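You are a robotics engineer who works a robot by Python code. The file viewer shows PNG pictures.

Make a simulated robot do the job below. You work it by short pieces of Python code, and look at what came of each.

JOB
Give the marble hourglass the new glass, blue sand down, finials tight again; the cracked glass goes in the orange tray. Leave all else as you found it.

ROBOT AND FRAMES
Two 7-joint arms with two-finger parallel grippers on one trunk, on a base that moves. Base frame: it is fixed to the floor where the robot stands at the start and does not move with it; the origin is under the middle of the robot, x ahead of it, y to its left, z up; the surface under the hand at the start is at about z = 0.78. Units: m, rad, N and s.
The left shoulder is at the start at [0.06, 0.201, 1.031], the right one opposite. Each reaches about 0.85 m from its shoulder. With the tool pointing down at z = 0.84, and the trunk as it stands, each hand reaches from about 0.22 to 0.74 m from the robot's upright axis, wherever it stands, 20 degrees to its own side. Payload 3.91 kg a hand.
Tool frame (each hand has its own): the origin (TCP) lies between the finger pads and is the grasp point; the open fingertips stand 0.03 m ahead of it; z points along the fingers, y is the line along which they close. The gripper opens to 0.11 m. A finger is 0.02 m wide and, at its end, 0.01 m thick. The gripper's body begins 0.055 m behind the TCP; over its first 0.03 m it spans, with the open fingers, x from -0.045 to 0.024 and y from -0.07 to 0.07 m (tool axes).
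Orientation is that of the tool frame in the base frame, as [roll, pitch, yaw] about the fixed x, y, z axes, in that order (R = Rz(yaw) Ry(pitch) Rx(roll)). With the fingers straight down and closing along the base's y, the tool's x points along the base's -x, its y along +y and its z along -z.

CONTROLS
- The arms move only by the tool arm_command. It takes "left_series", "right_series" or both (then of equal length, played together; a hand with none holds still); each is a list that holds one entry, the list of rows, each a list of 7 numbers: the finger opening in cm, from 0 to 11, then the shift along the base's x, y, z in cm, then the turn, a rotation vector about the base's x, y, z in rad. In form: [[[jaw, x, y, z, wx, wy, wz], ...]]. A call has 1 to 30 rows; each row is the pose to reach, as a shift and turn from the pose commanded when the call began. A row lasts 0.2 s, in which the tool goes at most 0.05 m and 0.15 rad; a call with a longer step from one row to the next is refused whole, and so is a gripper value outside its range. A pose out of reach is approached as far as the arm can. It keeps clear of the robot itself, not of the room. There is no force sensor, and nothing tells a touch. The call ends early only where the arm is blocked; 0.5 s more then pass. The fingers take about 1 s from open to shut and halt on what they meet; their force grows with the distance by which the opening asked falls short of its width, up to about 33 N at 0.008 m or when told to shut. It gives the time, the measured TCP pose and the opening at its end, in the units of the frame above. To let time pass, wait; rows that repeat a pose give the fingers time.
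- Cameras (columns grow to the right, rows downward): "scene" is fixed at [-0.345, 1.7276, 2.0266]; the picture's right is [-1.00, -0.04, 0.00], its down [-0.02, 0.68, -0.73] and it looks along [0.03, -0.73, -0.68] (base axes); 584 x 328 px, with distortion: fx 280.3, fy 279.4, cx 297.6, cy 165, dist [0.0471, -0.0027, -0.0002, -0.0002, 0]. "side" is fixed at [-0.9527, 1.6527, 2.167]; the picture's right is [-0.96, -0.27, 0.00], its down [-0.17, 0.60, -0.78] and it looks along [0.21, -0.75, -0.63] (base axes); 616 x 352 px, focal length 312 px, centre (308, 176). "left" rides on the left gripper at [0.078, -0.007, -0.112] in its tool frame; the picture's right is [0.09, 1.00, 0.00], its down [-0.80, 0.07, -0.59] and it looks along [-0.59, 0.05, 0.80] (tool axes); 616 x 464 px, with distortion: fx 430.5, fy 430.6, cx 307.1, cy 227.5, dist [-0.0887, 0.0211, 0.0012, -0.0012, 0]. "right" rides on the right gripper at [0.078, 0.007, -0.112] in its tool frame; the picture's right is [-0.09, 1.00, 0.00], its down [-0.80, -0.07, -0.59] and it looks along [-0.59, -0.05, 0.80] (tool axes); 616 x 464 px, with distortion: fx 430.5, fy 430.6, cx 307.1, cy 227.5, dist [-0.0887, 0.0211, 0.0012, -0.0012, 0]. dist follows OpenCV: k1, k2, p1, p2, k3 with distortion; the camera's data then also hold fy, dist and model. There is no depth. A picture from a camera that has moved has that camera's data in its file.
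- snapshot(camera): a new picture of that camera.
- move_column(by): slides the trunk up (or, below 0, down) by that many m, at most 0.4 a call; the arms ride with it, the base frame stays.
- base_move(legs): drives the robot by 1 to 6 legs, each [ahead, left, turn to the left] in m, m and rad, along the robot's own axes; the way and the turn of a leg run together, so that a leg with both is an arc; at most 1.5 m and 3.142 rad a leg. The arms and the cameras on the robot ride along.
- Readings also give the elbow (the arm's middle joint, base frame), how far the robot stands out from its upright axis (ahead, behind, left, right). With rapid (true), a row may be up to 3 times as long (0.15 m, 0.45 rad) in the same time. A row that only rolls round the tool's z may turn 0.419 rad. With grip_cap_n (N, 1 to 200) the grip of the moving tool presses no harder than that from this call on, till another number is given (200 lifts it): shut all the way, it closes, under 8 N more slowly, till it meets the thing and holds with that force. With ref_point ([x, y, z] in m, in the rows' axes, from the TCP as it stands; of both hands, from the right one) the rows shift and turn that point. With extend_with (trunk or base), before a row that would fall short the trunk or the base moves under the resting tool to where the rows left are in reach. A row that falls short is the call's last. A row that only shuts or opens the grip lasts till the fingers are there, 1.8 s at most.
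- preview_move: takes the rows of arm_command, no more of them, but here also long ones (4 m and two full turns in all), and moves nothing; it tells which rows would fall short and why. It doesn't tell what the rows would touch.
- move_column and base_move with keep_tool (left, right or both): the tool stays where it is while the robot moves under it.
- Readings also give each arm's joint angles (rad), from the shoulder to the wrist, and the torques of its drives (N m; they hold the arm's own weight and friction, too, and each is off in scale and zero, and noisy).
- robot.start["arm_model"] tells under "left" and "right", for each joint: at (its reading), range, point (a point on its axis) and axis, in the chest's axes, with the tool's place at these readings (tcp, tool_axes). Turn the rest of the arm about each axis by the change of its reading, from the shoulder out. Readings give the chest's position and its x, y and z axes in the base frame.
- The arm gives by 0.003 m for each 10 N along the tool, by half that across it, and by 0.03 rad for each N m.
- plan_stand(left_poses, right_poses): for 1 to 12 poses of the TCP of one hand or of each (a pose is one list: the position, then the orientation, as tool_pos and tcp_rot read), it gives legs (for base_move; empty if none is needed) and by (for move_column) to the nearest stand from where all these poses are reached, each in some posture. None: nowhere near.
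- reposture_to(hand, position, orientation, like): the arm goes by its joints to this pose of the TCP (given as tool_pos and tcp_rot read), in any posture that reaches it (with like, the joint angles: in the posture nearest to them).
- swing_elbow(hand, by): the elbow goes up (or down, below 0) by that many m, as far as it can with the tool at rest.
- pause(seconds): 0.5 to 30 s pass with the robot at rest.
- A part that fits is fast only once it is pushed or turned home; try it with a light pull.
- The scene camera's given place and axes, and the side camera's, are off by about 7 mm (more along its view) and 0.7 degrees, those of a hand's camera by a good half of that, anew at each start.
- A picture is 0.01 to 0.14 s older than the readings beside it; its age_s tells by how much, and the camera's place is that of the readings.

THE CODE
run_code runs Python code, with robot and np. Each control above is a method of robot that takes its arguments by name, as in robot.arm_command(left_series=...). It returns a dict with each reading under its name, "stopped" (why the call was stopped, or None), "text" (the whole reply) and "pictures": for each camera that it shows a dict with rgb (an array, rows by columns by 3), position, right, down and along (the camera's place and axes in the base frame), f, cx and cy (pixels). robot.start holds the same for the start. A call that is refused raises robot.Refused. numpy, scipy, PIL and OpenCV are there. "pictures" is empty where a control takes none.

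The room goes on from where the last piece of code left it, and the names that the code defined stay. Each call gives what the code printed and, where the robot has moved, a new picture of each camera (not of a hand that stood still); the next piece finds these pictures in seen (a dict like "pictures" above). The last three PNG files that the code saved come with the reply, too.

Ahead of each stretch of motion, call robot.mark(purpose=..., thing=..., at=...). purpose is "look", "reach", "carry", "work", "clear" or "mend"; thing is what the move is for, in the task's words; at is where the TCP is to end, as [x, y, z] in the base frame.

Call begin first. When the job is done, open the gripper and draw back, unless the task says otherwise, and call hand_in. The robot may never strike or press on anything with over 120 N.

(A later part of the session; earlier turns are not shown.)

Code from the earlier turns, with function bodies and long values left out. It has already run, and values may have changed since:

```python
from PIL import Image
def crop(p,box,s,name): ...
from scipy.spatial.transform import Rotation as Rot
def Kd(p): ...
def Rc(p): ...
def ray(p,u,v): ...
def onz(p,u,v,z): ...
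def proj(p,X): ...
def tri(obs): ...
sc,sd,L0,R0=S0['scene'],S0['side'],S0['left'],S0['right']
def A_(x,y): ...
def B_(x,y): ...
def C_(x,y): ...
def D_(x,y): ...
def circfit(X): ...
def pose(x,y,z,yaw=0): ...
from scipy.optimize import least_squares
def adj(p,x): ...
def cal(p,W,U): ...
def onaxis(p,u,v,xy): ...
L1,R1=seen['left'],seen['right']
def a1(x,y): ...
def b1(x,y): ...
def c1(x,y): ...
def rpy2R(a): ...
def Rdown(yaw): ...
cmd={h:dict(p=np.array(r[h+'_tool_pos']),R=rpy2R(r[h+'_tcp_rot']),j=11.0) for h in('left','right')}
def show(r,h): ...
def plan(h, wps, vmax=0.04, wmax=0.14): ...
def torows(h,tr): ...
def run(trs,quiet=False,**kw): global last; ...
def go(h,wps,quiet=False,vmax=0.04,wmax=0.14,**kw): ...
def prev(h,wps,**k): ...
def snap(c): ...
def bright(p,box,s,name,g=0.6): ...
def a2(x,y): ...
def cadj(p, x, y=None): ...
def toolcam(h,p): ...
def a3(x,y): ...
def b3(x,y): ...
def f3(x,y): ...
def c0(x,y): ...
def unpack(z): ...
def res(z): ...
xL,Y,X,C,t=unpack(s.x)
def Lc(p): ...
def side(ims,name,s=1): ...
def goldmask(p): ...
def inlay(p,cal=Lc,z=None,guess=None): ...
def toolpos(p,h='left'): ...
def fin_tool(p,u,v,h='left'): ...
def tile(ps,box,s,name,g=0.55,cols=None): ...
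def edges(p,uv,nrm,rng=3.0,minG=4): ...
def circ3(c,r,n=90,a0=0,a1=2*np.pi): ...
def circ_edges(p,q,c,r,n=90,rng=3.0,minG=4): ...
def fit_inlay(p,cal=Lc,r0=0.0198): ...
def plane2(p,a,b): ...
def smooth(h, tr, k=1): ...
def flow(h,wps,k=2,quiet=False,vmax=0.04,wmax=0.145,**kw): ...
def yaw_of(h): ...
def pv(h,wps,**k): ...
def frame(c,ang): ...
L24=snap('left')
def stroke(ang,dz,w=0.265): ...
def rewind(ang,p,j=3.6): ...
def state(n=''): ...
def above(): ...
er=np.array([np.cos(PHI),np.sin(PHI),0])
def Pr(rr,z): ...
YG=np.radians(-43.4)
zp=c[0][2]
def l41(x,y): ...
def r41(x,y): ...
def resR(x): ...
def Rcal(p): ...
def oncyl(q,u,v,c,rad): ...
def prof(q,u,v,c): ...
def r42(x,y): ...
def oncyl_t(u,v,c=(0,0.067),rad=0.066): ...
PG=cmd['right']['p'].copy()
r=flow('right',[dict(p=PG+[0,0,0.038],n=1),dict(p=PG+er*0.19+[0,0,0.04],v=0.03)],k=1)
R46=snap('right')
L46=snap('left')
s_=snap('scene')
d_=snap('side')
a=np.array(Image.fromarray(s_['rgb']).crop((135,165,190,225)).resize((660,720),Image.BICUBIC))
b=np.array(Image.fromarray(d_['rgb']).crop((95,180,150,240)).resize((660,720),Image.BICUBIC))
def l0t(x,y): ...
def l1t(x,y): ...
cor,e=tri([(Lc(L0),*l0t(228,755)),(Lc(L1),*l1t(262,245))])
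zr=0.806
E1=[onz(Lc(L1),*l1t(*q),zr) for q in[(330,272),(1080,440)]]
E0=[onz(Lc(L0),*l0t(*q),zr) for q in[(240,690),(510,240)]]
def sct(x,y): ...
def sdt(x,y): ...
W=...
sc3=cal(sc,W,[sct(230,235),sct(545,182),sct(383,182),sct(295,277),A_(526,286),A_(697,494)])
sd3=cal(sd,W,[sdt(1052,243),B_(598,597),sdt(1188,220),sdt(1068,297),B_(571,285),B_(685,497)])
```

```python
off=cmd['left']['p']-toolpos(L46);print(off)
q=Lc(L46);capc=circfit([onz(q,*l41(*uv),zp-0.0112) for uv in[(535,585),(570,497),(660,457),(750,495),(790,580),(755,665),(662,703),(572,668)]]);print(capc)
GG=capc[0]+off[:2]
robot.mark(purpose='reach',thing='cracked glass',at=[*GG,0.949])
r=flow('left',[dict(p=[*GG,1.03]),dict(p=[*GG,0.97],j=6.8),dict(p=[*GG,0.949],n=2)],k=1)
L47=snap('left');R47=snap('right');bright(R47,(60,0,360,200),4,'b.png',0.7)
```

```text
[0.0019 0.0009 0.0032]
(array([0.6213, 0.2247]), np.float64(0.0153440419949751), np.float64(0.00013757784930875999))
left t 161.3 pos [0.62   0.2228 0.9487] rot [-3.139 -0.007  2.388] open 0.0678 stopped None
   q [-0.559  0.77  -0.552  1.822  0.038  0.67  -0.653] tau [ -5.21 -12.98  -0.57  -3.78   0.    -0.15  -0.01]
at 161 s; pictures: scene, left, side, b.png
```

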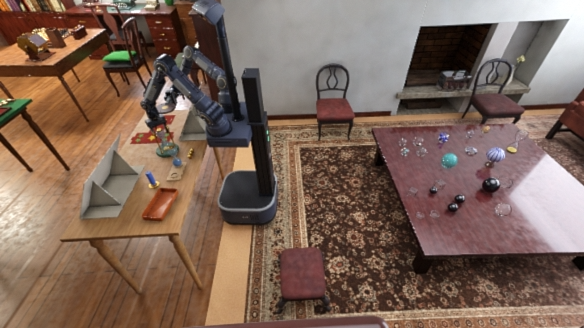

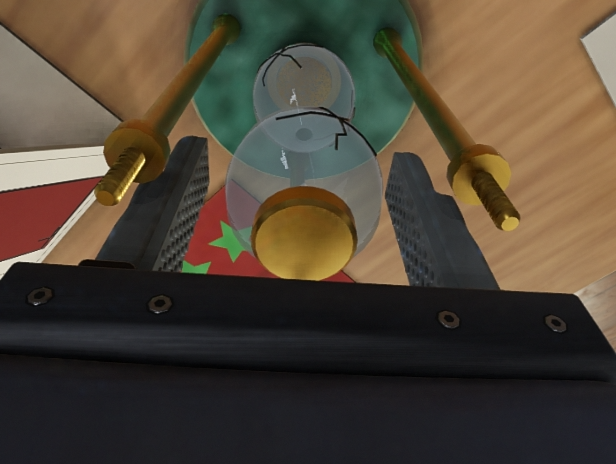

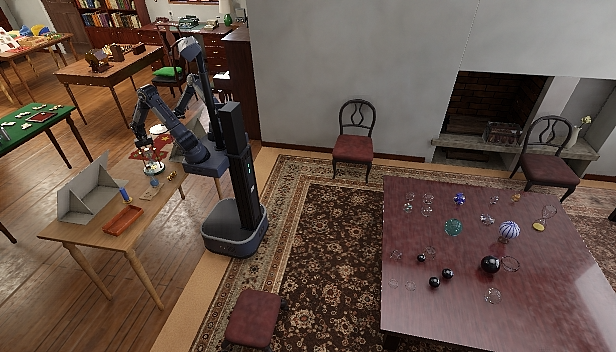

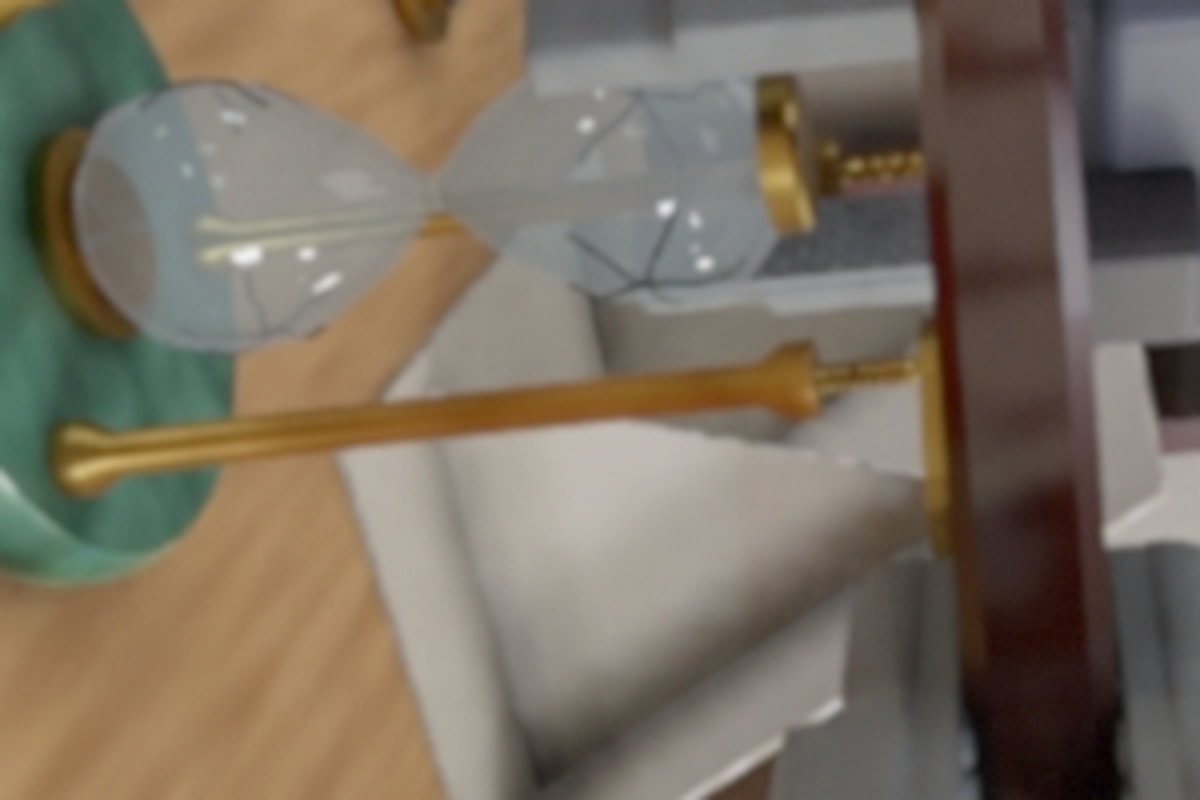

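```python
tcL=cadj(toolcam('left',L0),xL)
def fit_circ_tool(tc,uvs,rad,z0):
    def f(c): return np.array([np.linalg.norm(onz(tc,u,v,c[2])[:2]-c[:2])-rad for u,v in uvs])*1e3
    s=least_squares(f,[0,0,z0],x_scale=1e-3);return s.x,np.abs(s.fun).max()
cp,e=fit_circ_tool(tcL,[(251,243),(268,212),(305,200),(341,214),(357,245),(342,271),(305,281),(266,269)],0.0154,-0.014);print('cap in tool',cp,e)
d=cmd['left']['R'].apply([cp[0],cp[1],0]);print(d)
r=go('left',[dict(p=cmd['left']['p']+d*[1,1,0]),dict(j=0)],grip_cap_n=12)
L48=snap('left');PGL=cmd['left']['p'].copy();TGL=toolpos(L48)
robot.mark(purpose='carry',thing='cracked glass',at=[0.468,0.655,0.825])
r=go('left',[dict(p=PGL+[0,0,0.025],n=3)])
L49=snap('left');R49=snap('right');bright(R49,(60,0,360,200),4,'b.png',0.7)
side([L48['rgb'][:300,100:520],L49['rgb'][:300,100:520]],'a.png',1.7)
```

```text
cap in tool [-0.0014  0.0019 -0.0129] 0.5198434651905517
[0.0023 0.0004 0.    ]
left t 163.2 pos [0.6219 0.2228 0.9486] rot [-3.139 -0.006  2.386] open 0.0548 stopped None
   q [-0.552  0.771 -0.548  1.815  0.038  0.672 -0.656] tau [ -4.58 -13.28  -0.48  -4.29   0.     0.04  -0.07]
left t 164.9 pos [0.6235 0.2248 0.9718] rot [-3.14  -0.001  2.386] open 0.0548 stopped None
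   q [-0.581  0.717 -0.565  1.806  0.017  0.735 -0.642] tau [ -4.63 -12.79  -0.39  -4.54  -0.04   0.06  -0.05]
at 165 s; pictures: scene, left, side, b.png, a.png
```

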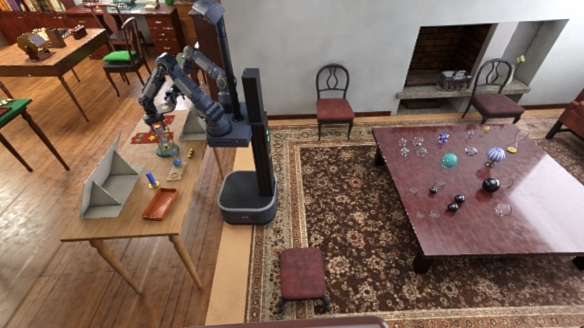

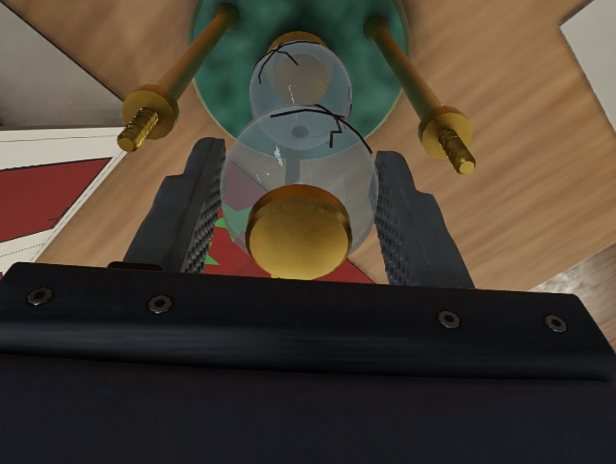

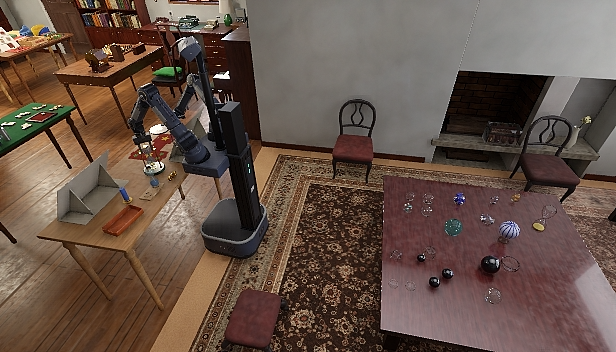

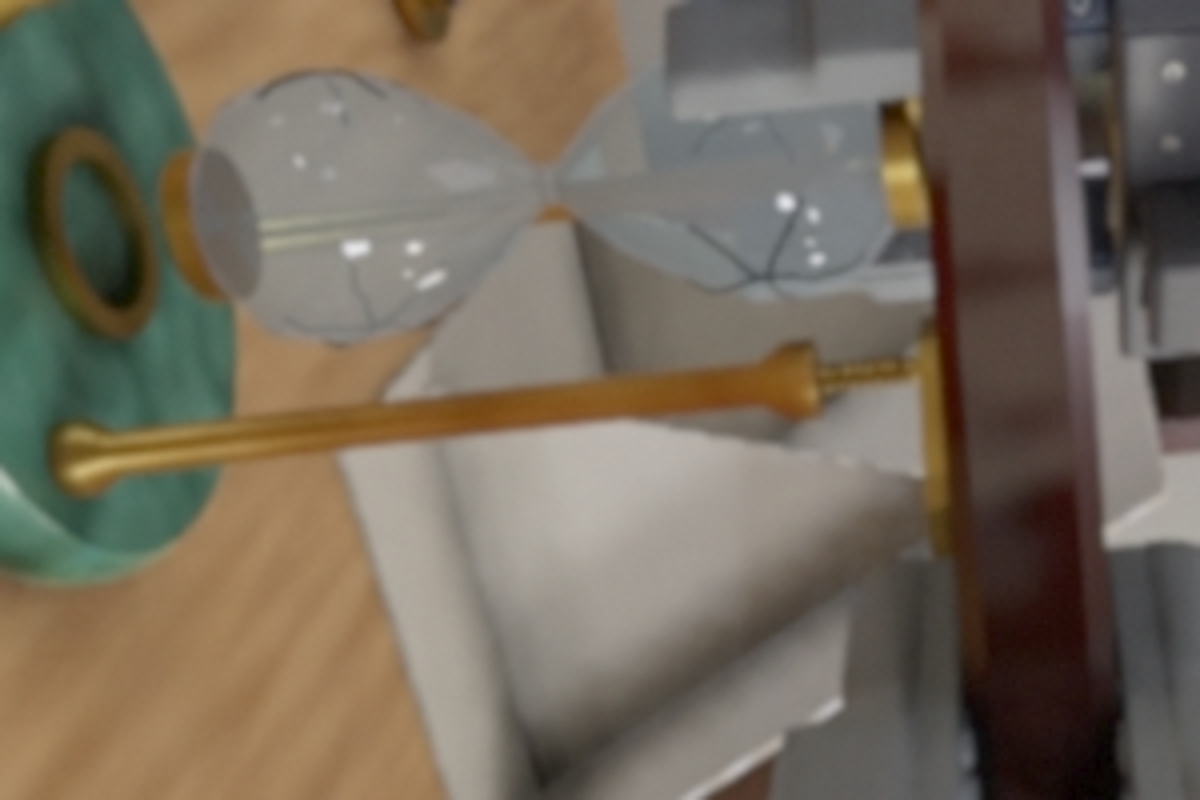

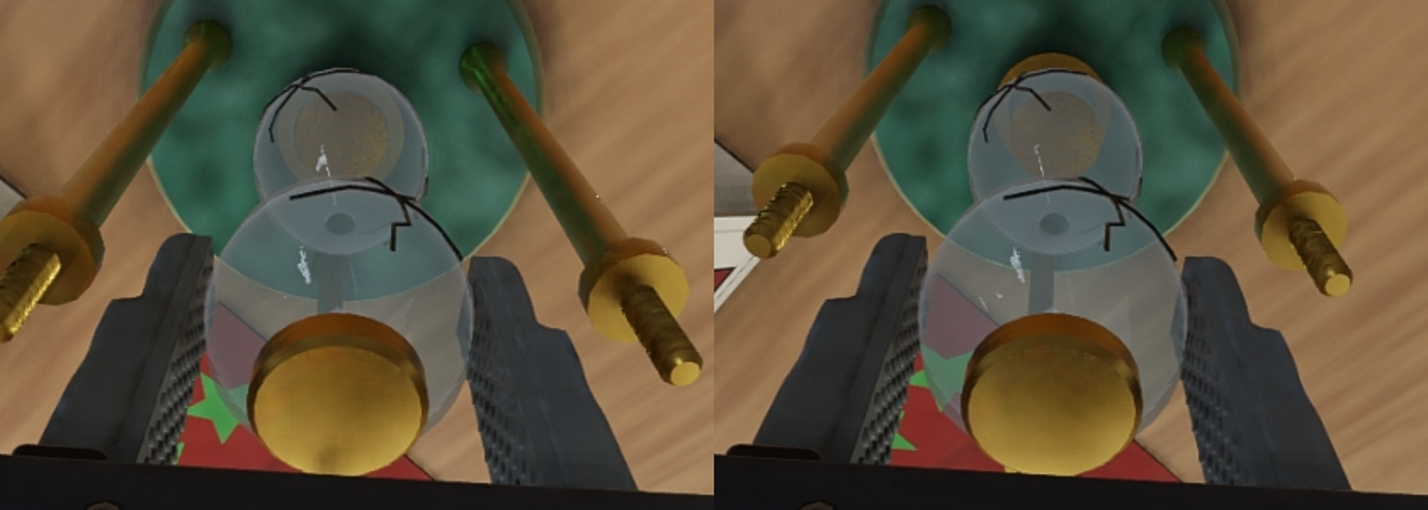

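```python
ad=np.radians(86);dT=np.array([np.cos(ad),np.sin(ad),0]);Tc=np.array([0.4725,0.713,0]);AL=np.radians(52)
RT=Rot.from_rotvec(np.cross(dT,[0,0,1])*(np.pi/2-AL))*Rdown(ad-np.pi);zT=RT.apply([0,0,1]);print(zT,RT.apply([1,0,0]))
ZF=0.781
def Bpos(s):
    h=max(0.127*np.sin(s)+0.0157*np.cos(s),0.110*np.sin(s)+0.0253*np.cos(s),0.094*np.sin(s)+0.0276*np.cos(s))
    return Tc+dT*(-0.05+0.094*(1-np.cos(s))+0.006*s/AL)+[0,0,ZF+h]
def TCPb(s): return Bpos(s)-0.020*zT
print(TCPb(AL),TCPb(0))
Rmid=Rot.from_rotvec(np.cross(dT,[0,0,1])*0.2)*Rdown(np.radians(-75))
wps=[dict(p=PGL+[0,0,0.215]),dict(p=[0.52,0.50,1.15],R=Rmid),dict(p=TCPb(AL)+[0,-0.01,0.12],R=RT),dict(p=TCPb(AL)+[0,0,0.03])]
arc=[dict(p=TCPb(s)) for s in np.linspace(AL,0,9)]
print(pv('left',wps+arc))
r=flow('left',wps,k=1);print(r['left_elbow'])
L50=snap('left')
```

```text
[ 0.0429  0.6142 -0.788 ] [0.055  0.7861 0.6157]
[0.4711 0.6929 0.9065] [0.4682 0.6508 0.8244]
every row is in reach
left t 170.5 pos [0.4708 0.6914 0.9343] rot [-3.139 -0.665  1.502] open 0.0548 stopped None
   q [ 0.061  0.824 -1.147  1.92  -0.857 -0.094 -1.457] tau [ -3.7  -12.67  -4.75  -2.94   0.13  -0.05   0.01]
[0.4567, 0.371, 1.3403]
at 171 s; pictures: scene, left, side
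```

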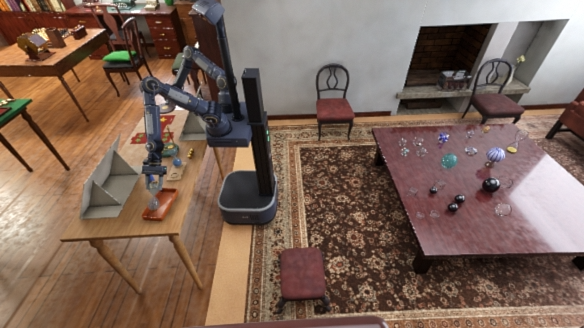

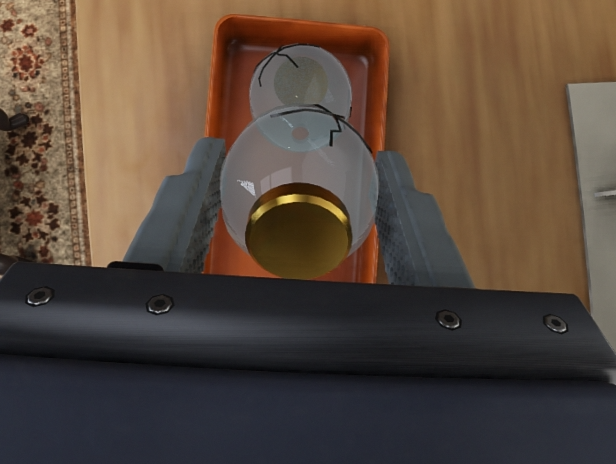

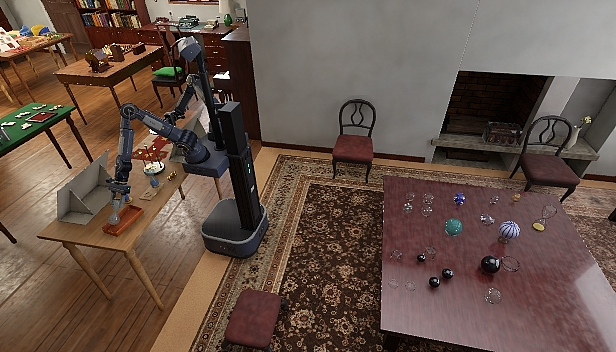

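```python
q=Lc(L50);print([onz(q,*uv,0.804) for uv in[(215,14),(390,30),(204,270),(377,282)]],cmd['left']['p']-toolpos(L50))
r=go('left',[dict(p=TCPb(AL)+[0,0,0.008],n=2),dict(p=TCPb(AL)+[0,0,0.001],n=2)])
r=go('left',[dict(p=TCPb(s)+[0,0,0.001]) for s in np.linspace(AL,np.radians(38),5)[1:]],grip_cap_n=8)
L51=snap('left');side([L50['rgb'][:300,100:520],L51['rgb'][:300,100:520]],'a.png',1.7)
```

```text
[array([0.4222, 0.8253, 0.804 ]), array([0.5347, 0.8177, 0.804 ]), array([0.4169, 0.6635, 0.804 ]), array([0.524 , 0.6552, 0.804 ])] [0.0013 0.0026 0.0026]
left t 171.6 pos [0.4697 0.6908 0.907 ] rot [-3.141 -0.666  1.501] open 0.0548 stopped None
   q [ 0.084  0.949 -1.168  1.908 -0.796 -0.182 -1.428] tau [ -4.46 -14.44  -5.29  -2.08   0.05   0.02  -0.06]
left t 173.0 pos [0.4693 0.6732 0.8884] rot [-3.141 -0.666  1.5  ] open 0.0548 stopped None
   q [ 0.049  1.042 -1.189  1.946 -0.684 -0.241 -1.452] tau [ -4.09 -13.79  -5.5   -1.63   0.14  -0.04  -0.06]
at 173 s; pictures: scene, left, side, a.png
```

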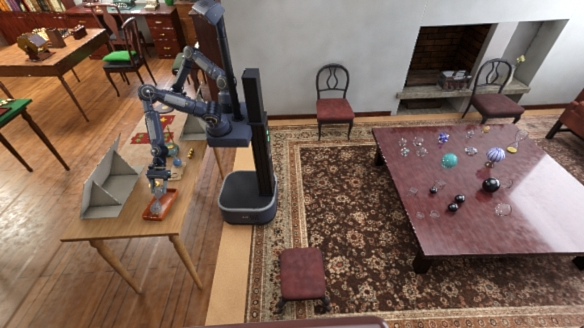

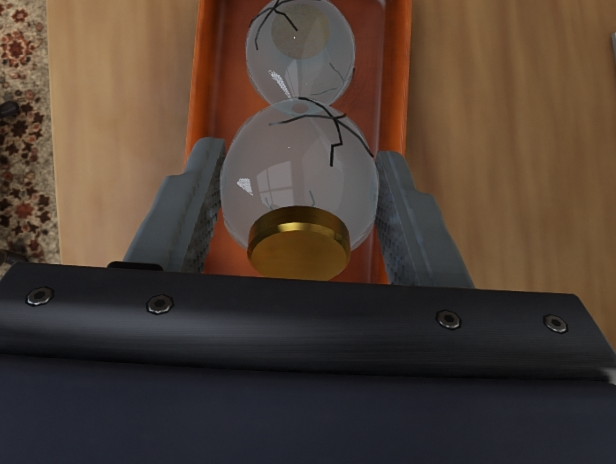

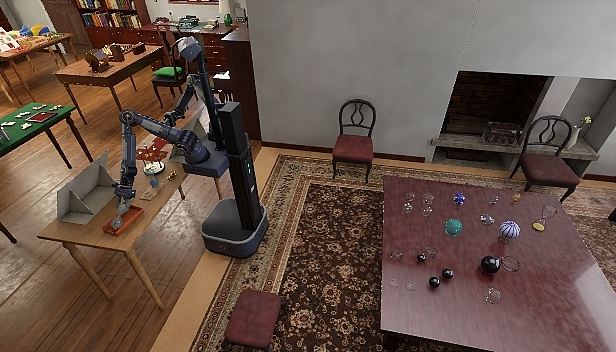

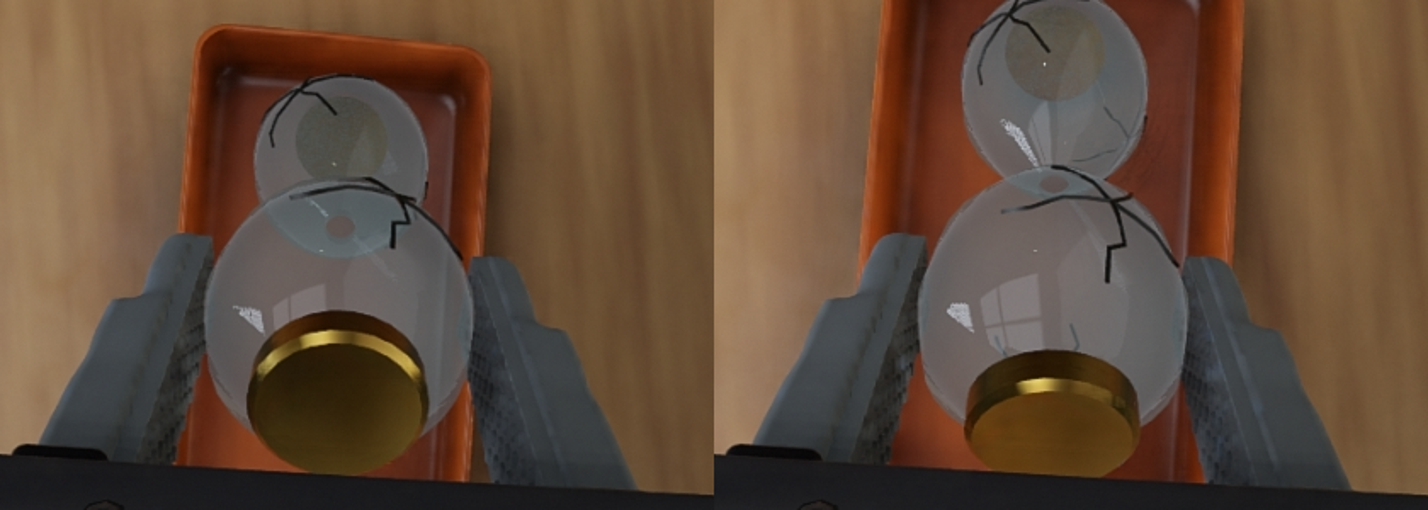

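```python
r=go('left',[dict(p=TCPb(s)+[0.002,0,0.001]) for s in np.radians([33,27,21,15,10,6,3,0.5])])
L52=snap('left');print(toolpos(L52))
s_=snap('scene');d_=snap('side')
def fixedview(b1,b2,s,name):
    a=np.array(Image.fromarray(snap('scene')['rgb']).crop(b1).resize(((b1[2]-b1[0])*s,(b1[3]-b1[1])*s),Image.BICUBIC));b=np.array(Image.fromarray(snap('side')['rgb']).crop(b2).resize(((b2[2]-b2[0])*s,(b2[3]-b2[1])*s),Image.BICUBIC));Image.fromarray(np.concatenate([a,b],1)).save(name)
fixedview((125,140,200,225),(90,155,165,240),9,'c.png')
```

```text
left t 175.1 pos [0.4685 0.6486 0.8267] rot [-3.141 -0.666  1.5  ] open 0.0546 stopped None
   q [ 0.042  1.304 -1.183  1.943 -0.508 -0.36  -1.393] tau [ -5.25 -14.64  -6.33   0.28   0.3    0.     0.  ]
[0.4692 0.6488 0.8243]
at 175 s; pictures: scene, left, side, c.png
```

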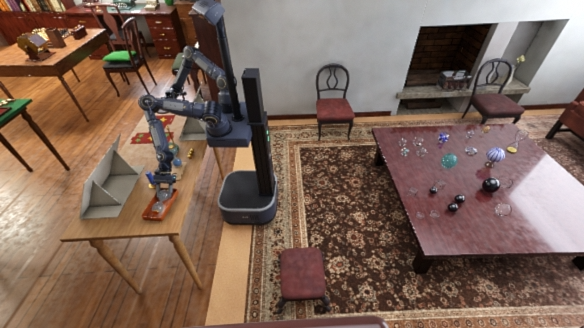

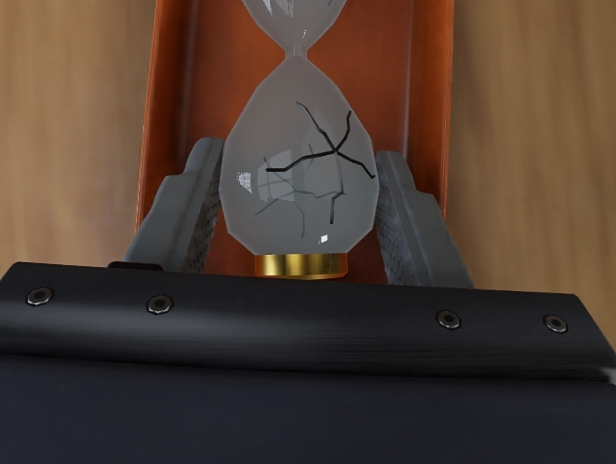

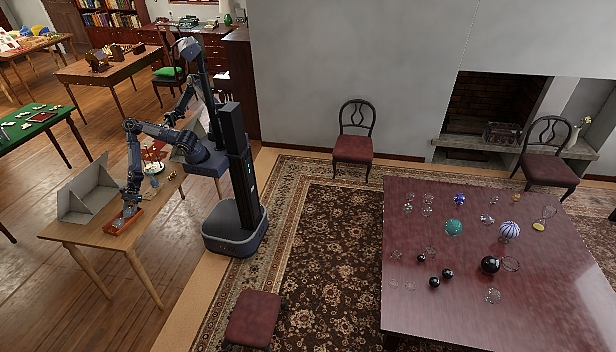

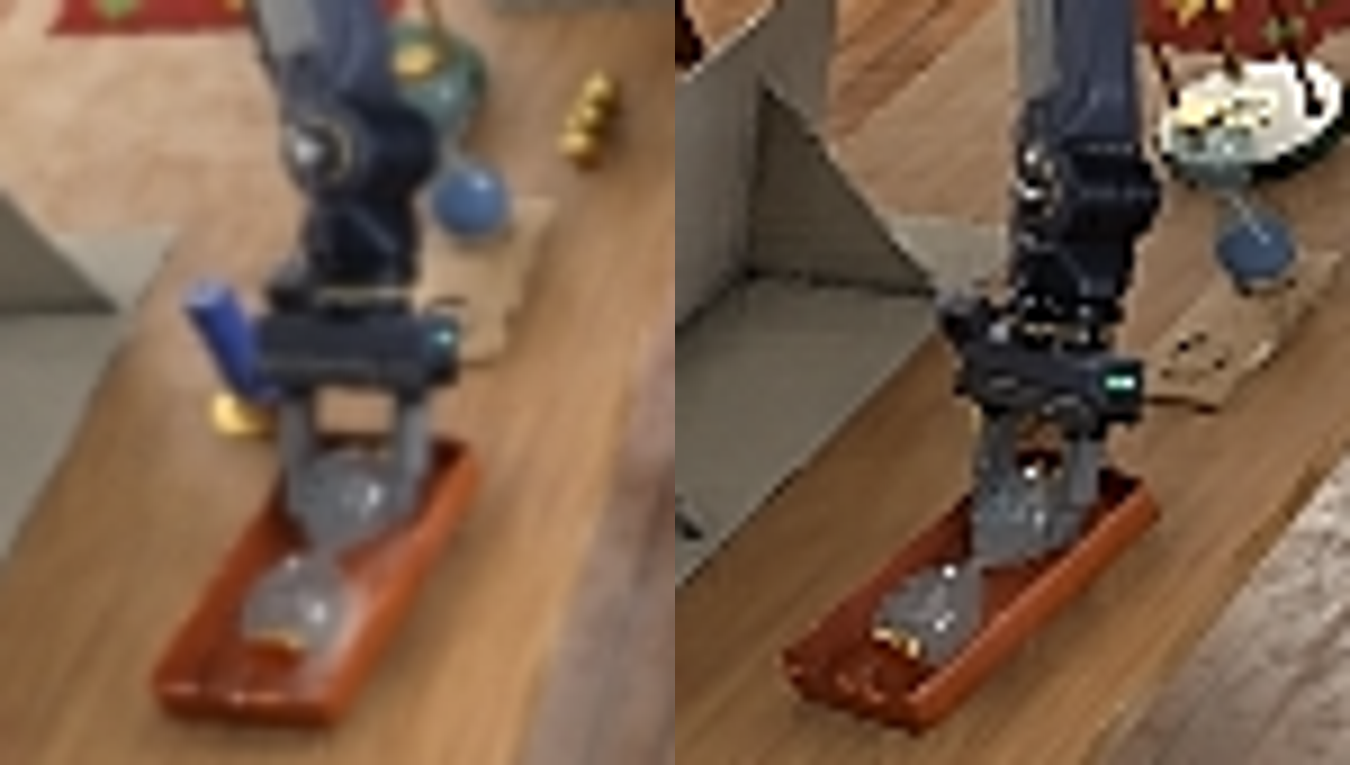

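```python
p0=cmd['left']['p'].copy()
robot.mark(purpose='clear',thing='cracked glass',at=list(p0+[0,0,0.08]))
r=go('left',[dict(j=6.7),dict(p=p0+[0,-0.005,0.04],n=2),dict(p=p0+[0,-0.012,0.09],n=2)])
L53=snap('left')
NG=np.array([0.4898,0.3864])+[0.002,0.002]
robot.mark(purpose='reach',thing='new glass',at=[*NG,0.932])
r=flow('left',[dict(p=[0.48,0.53,1.02],R=Rmid,j=7.0),dict(p=[*NG,1.03],R=Rdown(YG),j=7.2),dict(p=[*NG,0.99])],k=1)
L54=snap('left');crop(L53,(100,0,520,300),2,'a.png');bright(L54,(190,0,420,260),4,'b.png',0.8)
```

```text
left t 177.5 pos [0.4684 0.6363 0.9161] rot [-3.139 -0.666  1.5  ] open 0.0665 stopped None
   q [-0.11   0.986 -1.251  2.065 -0.684 -0.206 -1.447] tau [ -4.4  -12.9   -5.19  -1.43   0.07  -0.05  -0.08]
left t 181.4 pos [0.4908 0.3885 0.9889] rot [3.138 0.    2.383] open 0.0766 stopped None
   q [-0.339  0.246 -0.716  2.211 -0.281  0.623 -0.892] tau [-3.07 -5.82 -0.02 -3.31 -0.13 -0.12 -0.02]
at 181 s; pictures: scene, left, side, a.png, b.png
```

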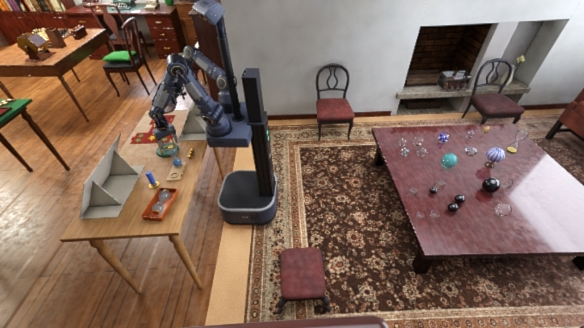

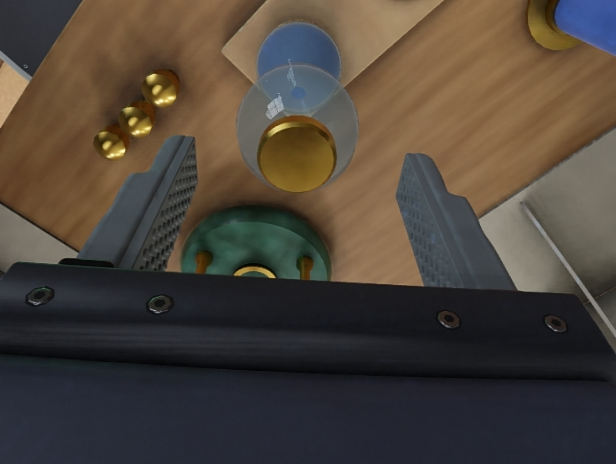

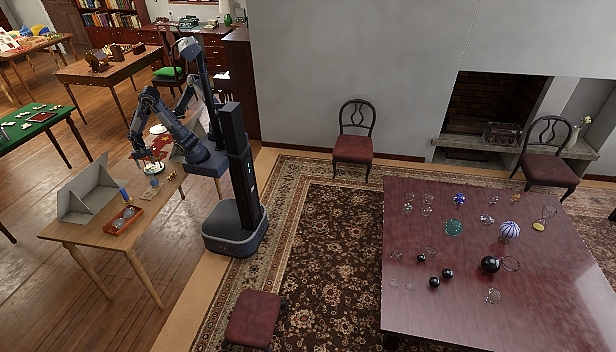

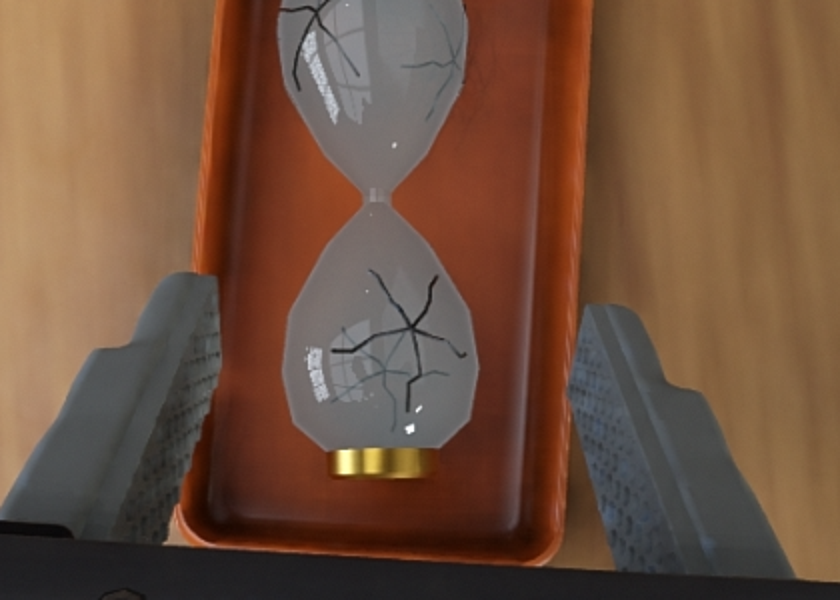

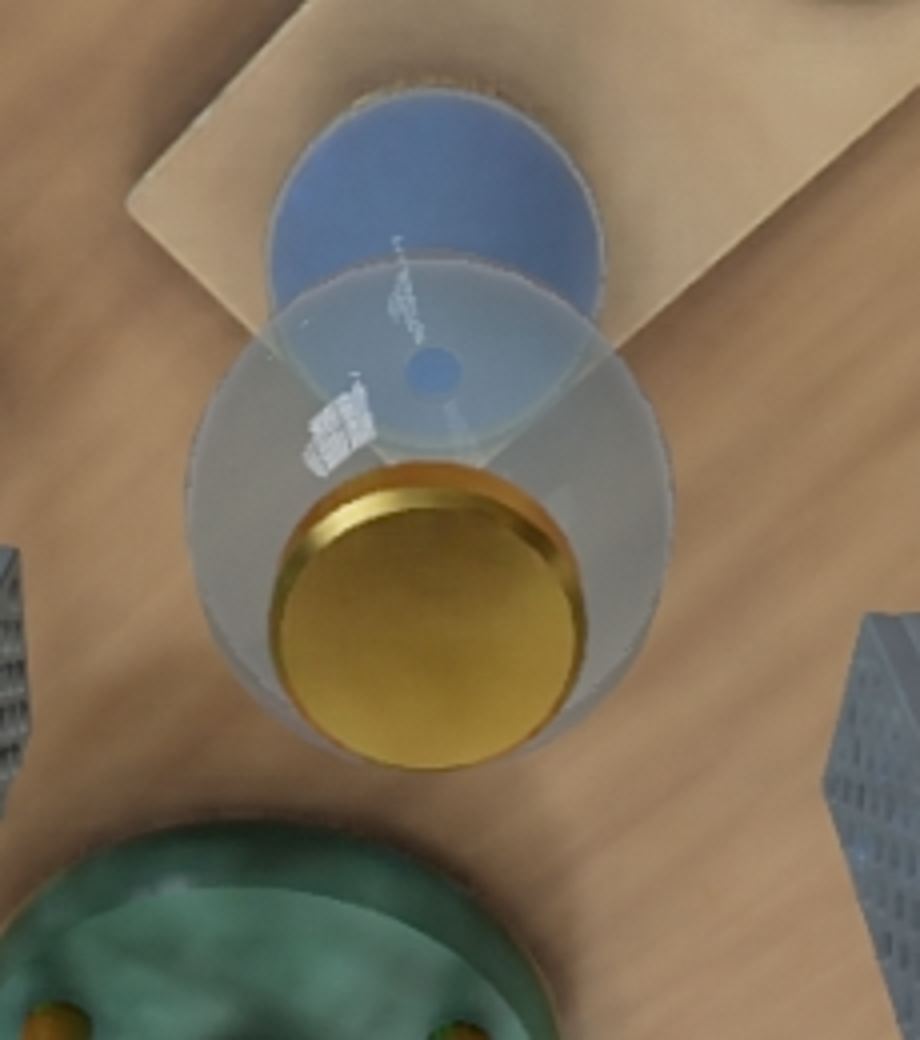

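```python
def l54(x,y):return(190+x/4-.5,y/4-.5)
cp,e=fit_circ_tool(tcL,[l54(*u) for u in[(271,630),(312,530),(428,487),(545,530),(586,630),(540,728),(428,771),(315,728)]],0.0154,0.04);print('cap in tool',cp,e,toolpos(L54))
tgt=cmd['left']['p']+cmd['left']['R'].apply(cp+[0,0,0.013]);print(tgt)
r=go('left',[dict(p=tgt+[0,0,0.015],j=6.8,n=2),dict(p=tgt,n=2)])
L55=snap('left');side([L47['rgb'][:300,100:520],L55['rgb'][:300,100:520]],'a.png',1.7)
```

```text
cap in tool [ 0.0002 -0.0012  0.0381] 0.21542978396310933 [0.4903 0.3879 0.9869]
[0.4908 0.3877 0.9389]
left t 183.0 pos [0.4904 0.3858 0.9374] rot [-3.137 -0.002  2.38 ] open 0.0736 stopped None
   q [-0.183  0.421 -0.63   2.229 -0.18   0.429 -0.99 ] tau [-2.99 -9.33 -0.03 -2.92  0.02  0.03 -0.08]
at 183 s; pictures: scene, left, side, a.png
```

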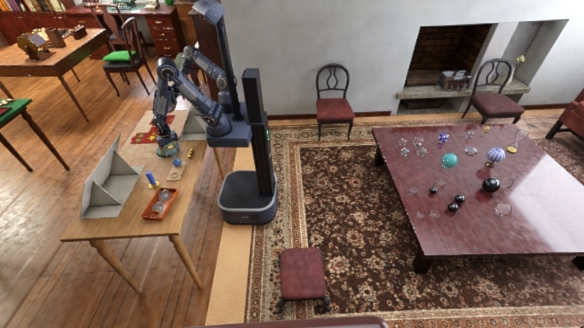

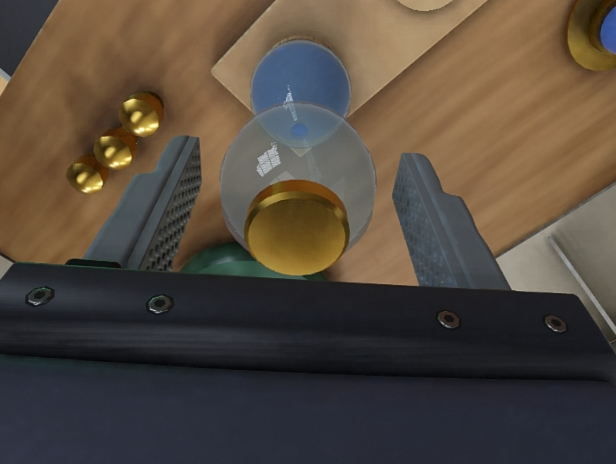

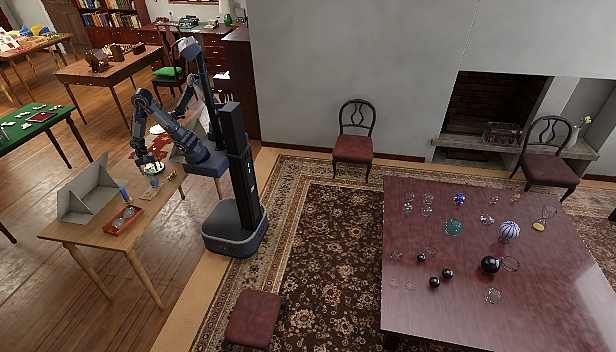

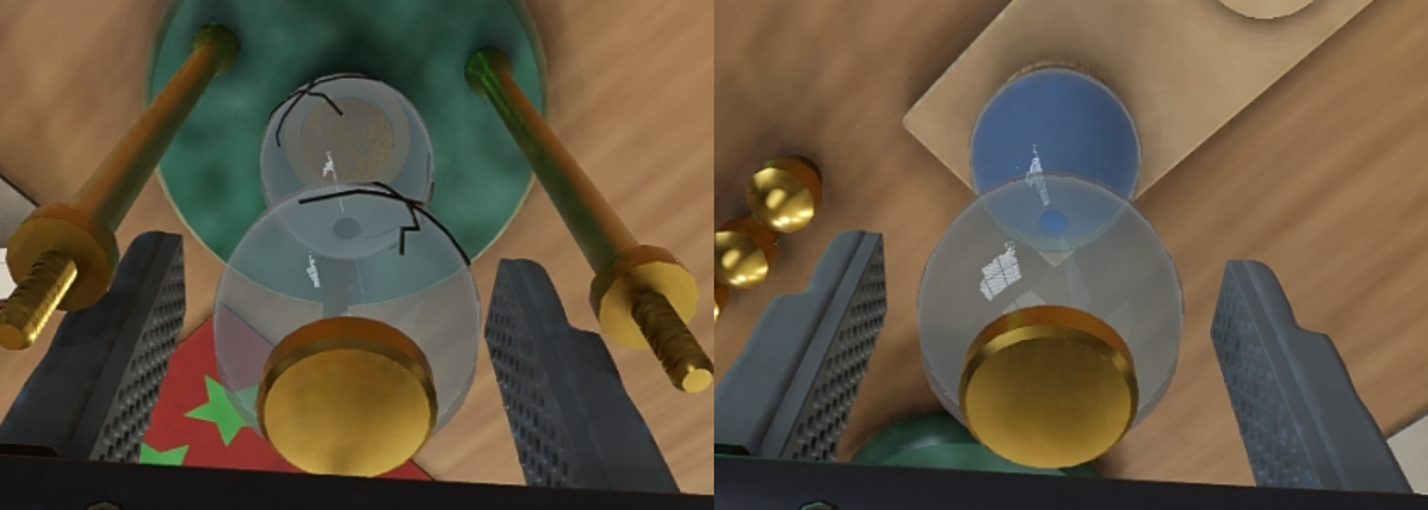

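```python
r=go('left',[dict(j=0)],grip_cap_n=16)
L56=snap('left');p0=cmd['left']['p'].copy()
robot.mark(purpose='carry',thing='new glass',at=list(PGL))
assert 0.05<r['left_opening']<0.058
r=flow('left',[dict(p=p0+[0,0,0.03],n=3),dict(p=p0+[0.01,-0.012,0.15]),dict(p=[0.56,0.305,1.165]),dict(p=[PGL[0]-0.003,PGL[1]+0.003,1.165]),dict(p=PGL+[0,0,0.17]),dict(p=PGL+[0,0,0.06]),dict(p=PGL+[0,0,0.025],n=2)],k=1)
L57=snap('left');R57=snap('right')
side([L49['rgb'][:300,100:520],L57['rgb'][:300,100:520]],'a.png',1.7)
tile([R49,R57],(55,0,300,130),5,'b.png',g=0.7,cols=1)
```

```text
left t 184.3 pos [0.4895 0.3866 0.9387] rot [-3.14  -0.006  2.382] open 0.0551 stopped None
   q [-0.192  0.419 -0.635  2.232 -0.185  0.424 -0.983] tau [-2.72 -8.85 -0.09 -2.2  -0.09 -0.19 -0.06]
left t 188.7 pos [0.6242 0.2244 0.9727] rot [ 3.141 -0.008  2.382] open 0.0551 stopped None
   q [-0.532  0.698 -0.492  1.803 -0.063  0.74  -0.578] tau [ -5.63 -13.95  -0.39  -4.16  -0.12   0.07   0.  ]
at 189 s; pictures: scene, left, side, a.png, b.png
```

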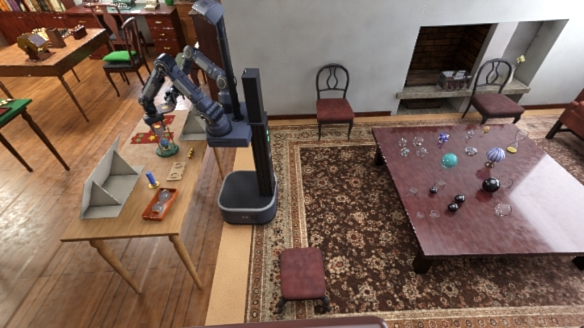

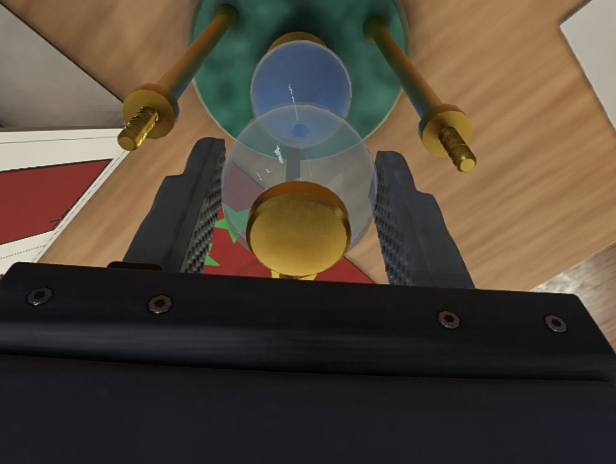

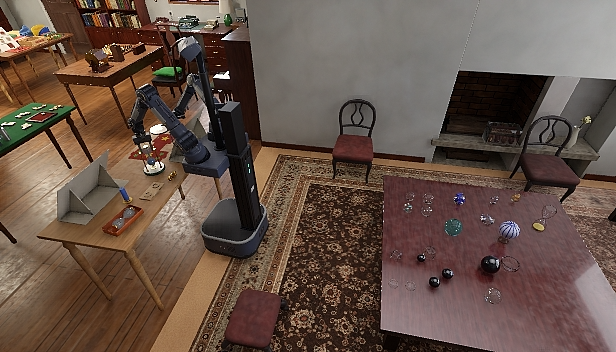

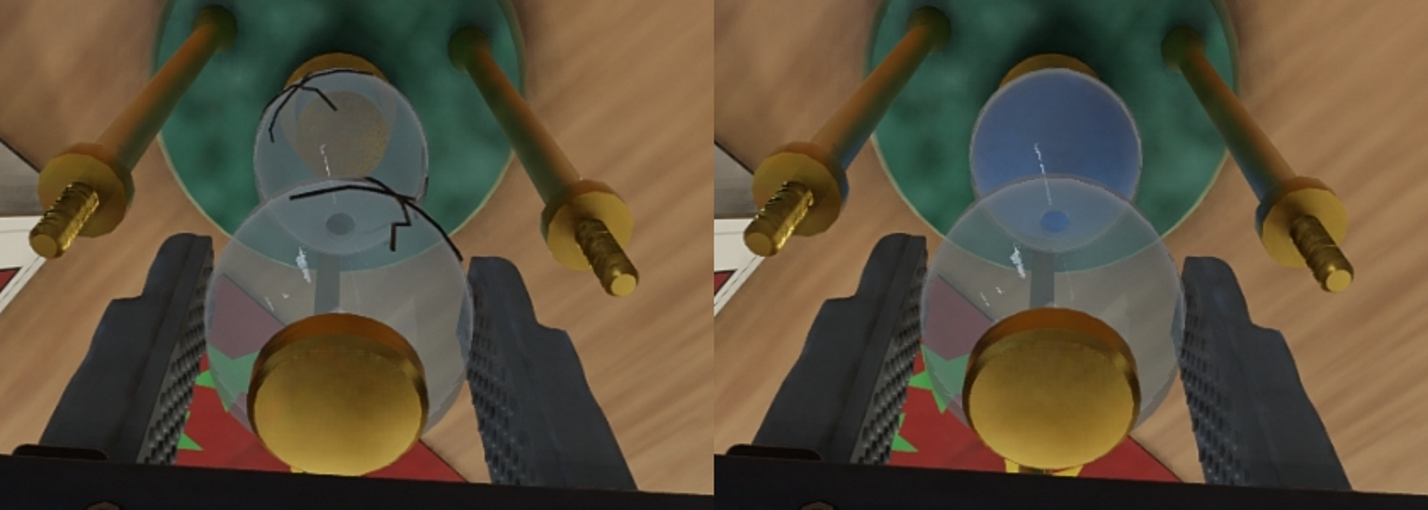

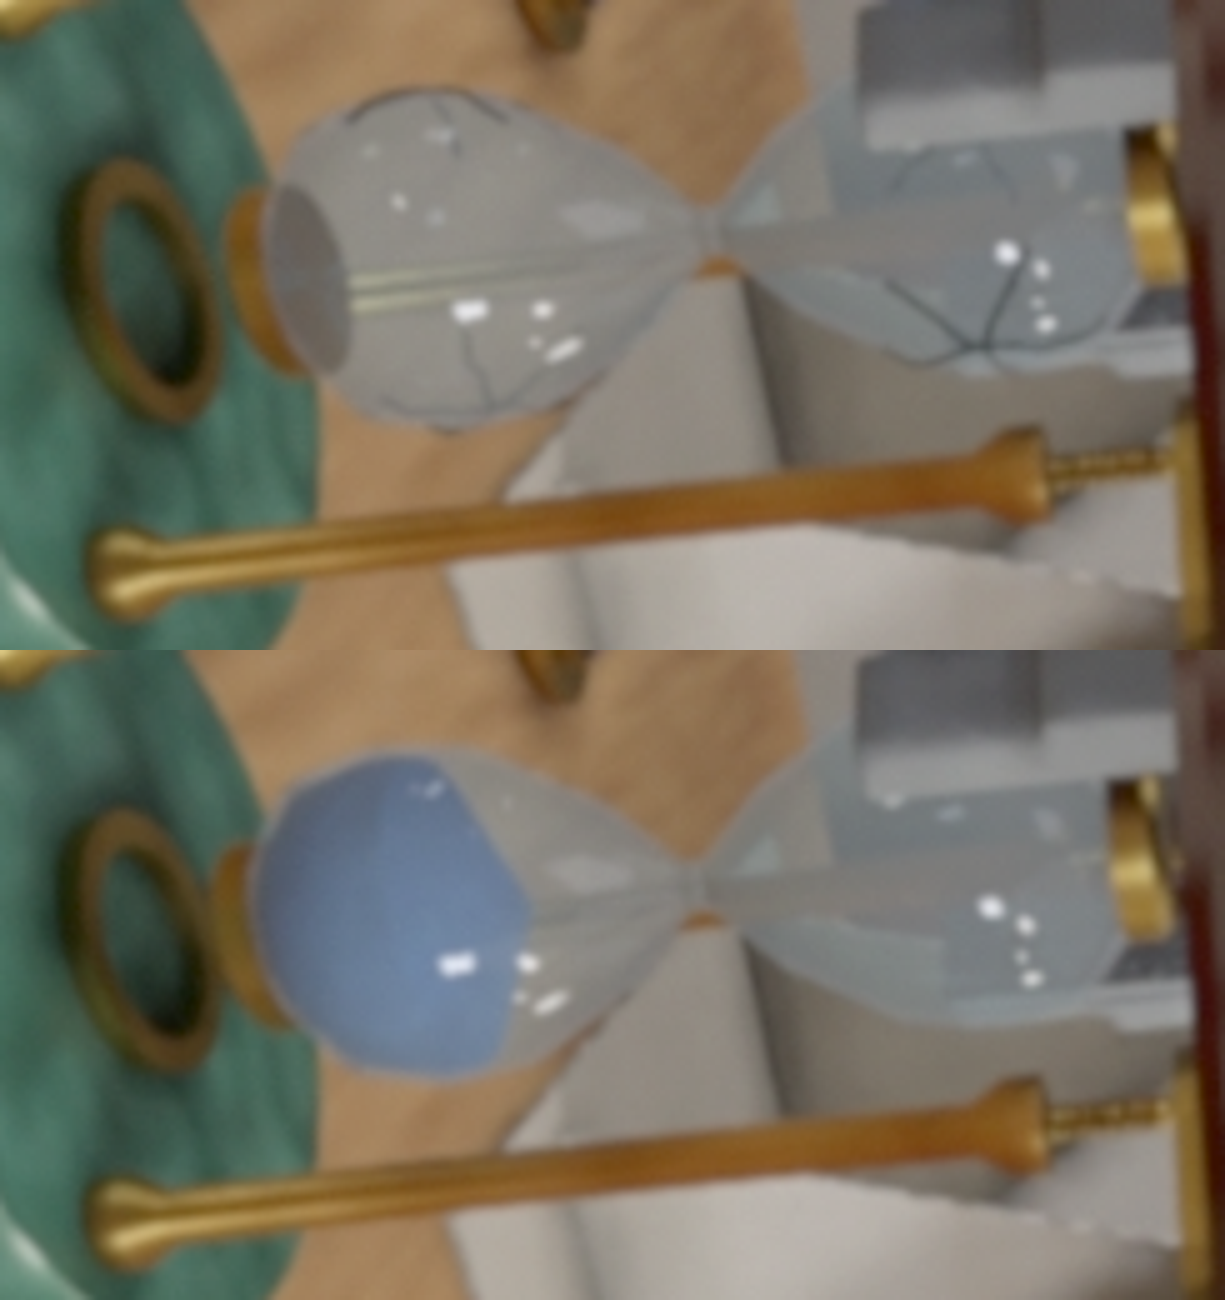

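```python
PN=PGL+[-0.001,-0.0003,0.0025]
r=go('left',[dict(p=PN+[0,0,0.009],n=3)])
L58=snap('left');R58=snap('right')
tile([R57,R58],(55,10,155,110),7,'b.png',g=0.7)
tile([L48,L58],(190,0,420,150),3,'a.png',g=0.7)
```

```text
left t 189.6 pos [0.6235 0.2233 0.9606] rot [-3.141 -0.006  2.38 ] open 0.0551 stopped None
   q [-0.517  0.724 -0.483  1.812 -0.058  0.705 -0.581] tau [ -5.01 -14.1   -0.38  -4.11  -0.03  -0.13  -0.03]
at 190 s; pictures: scene, left, side, b.png, a.png
```

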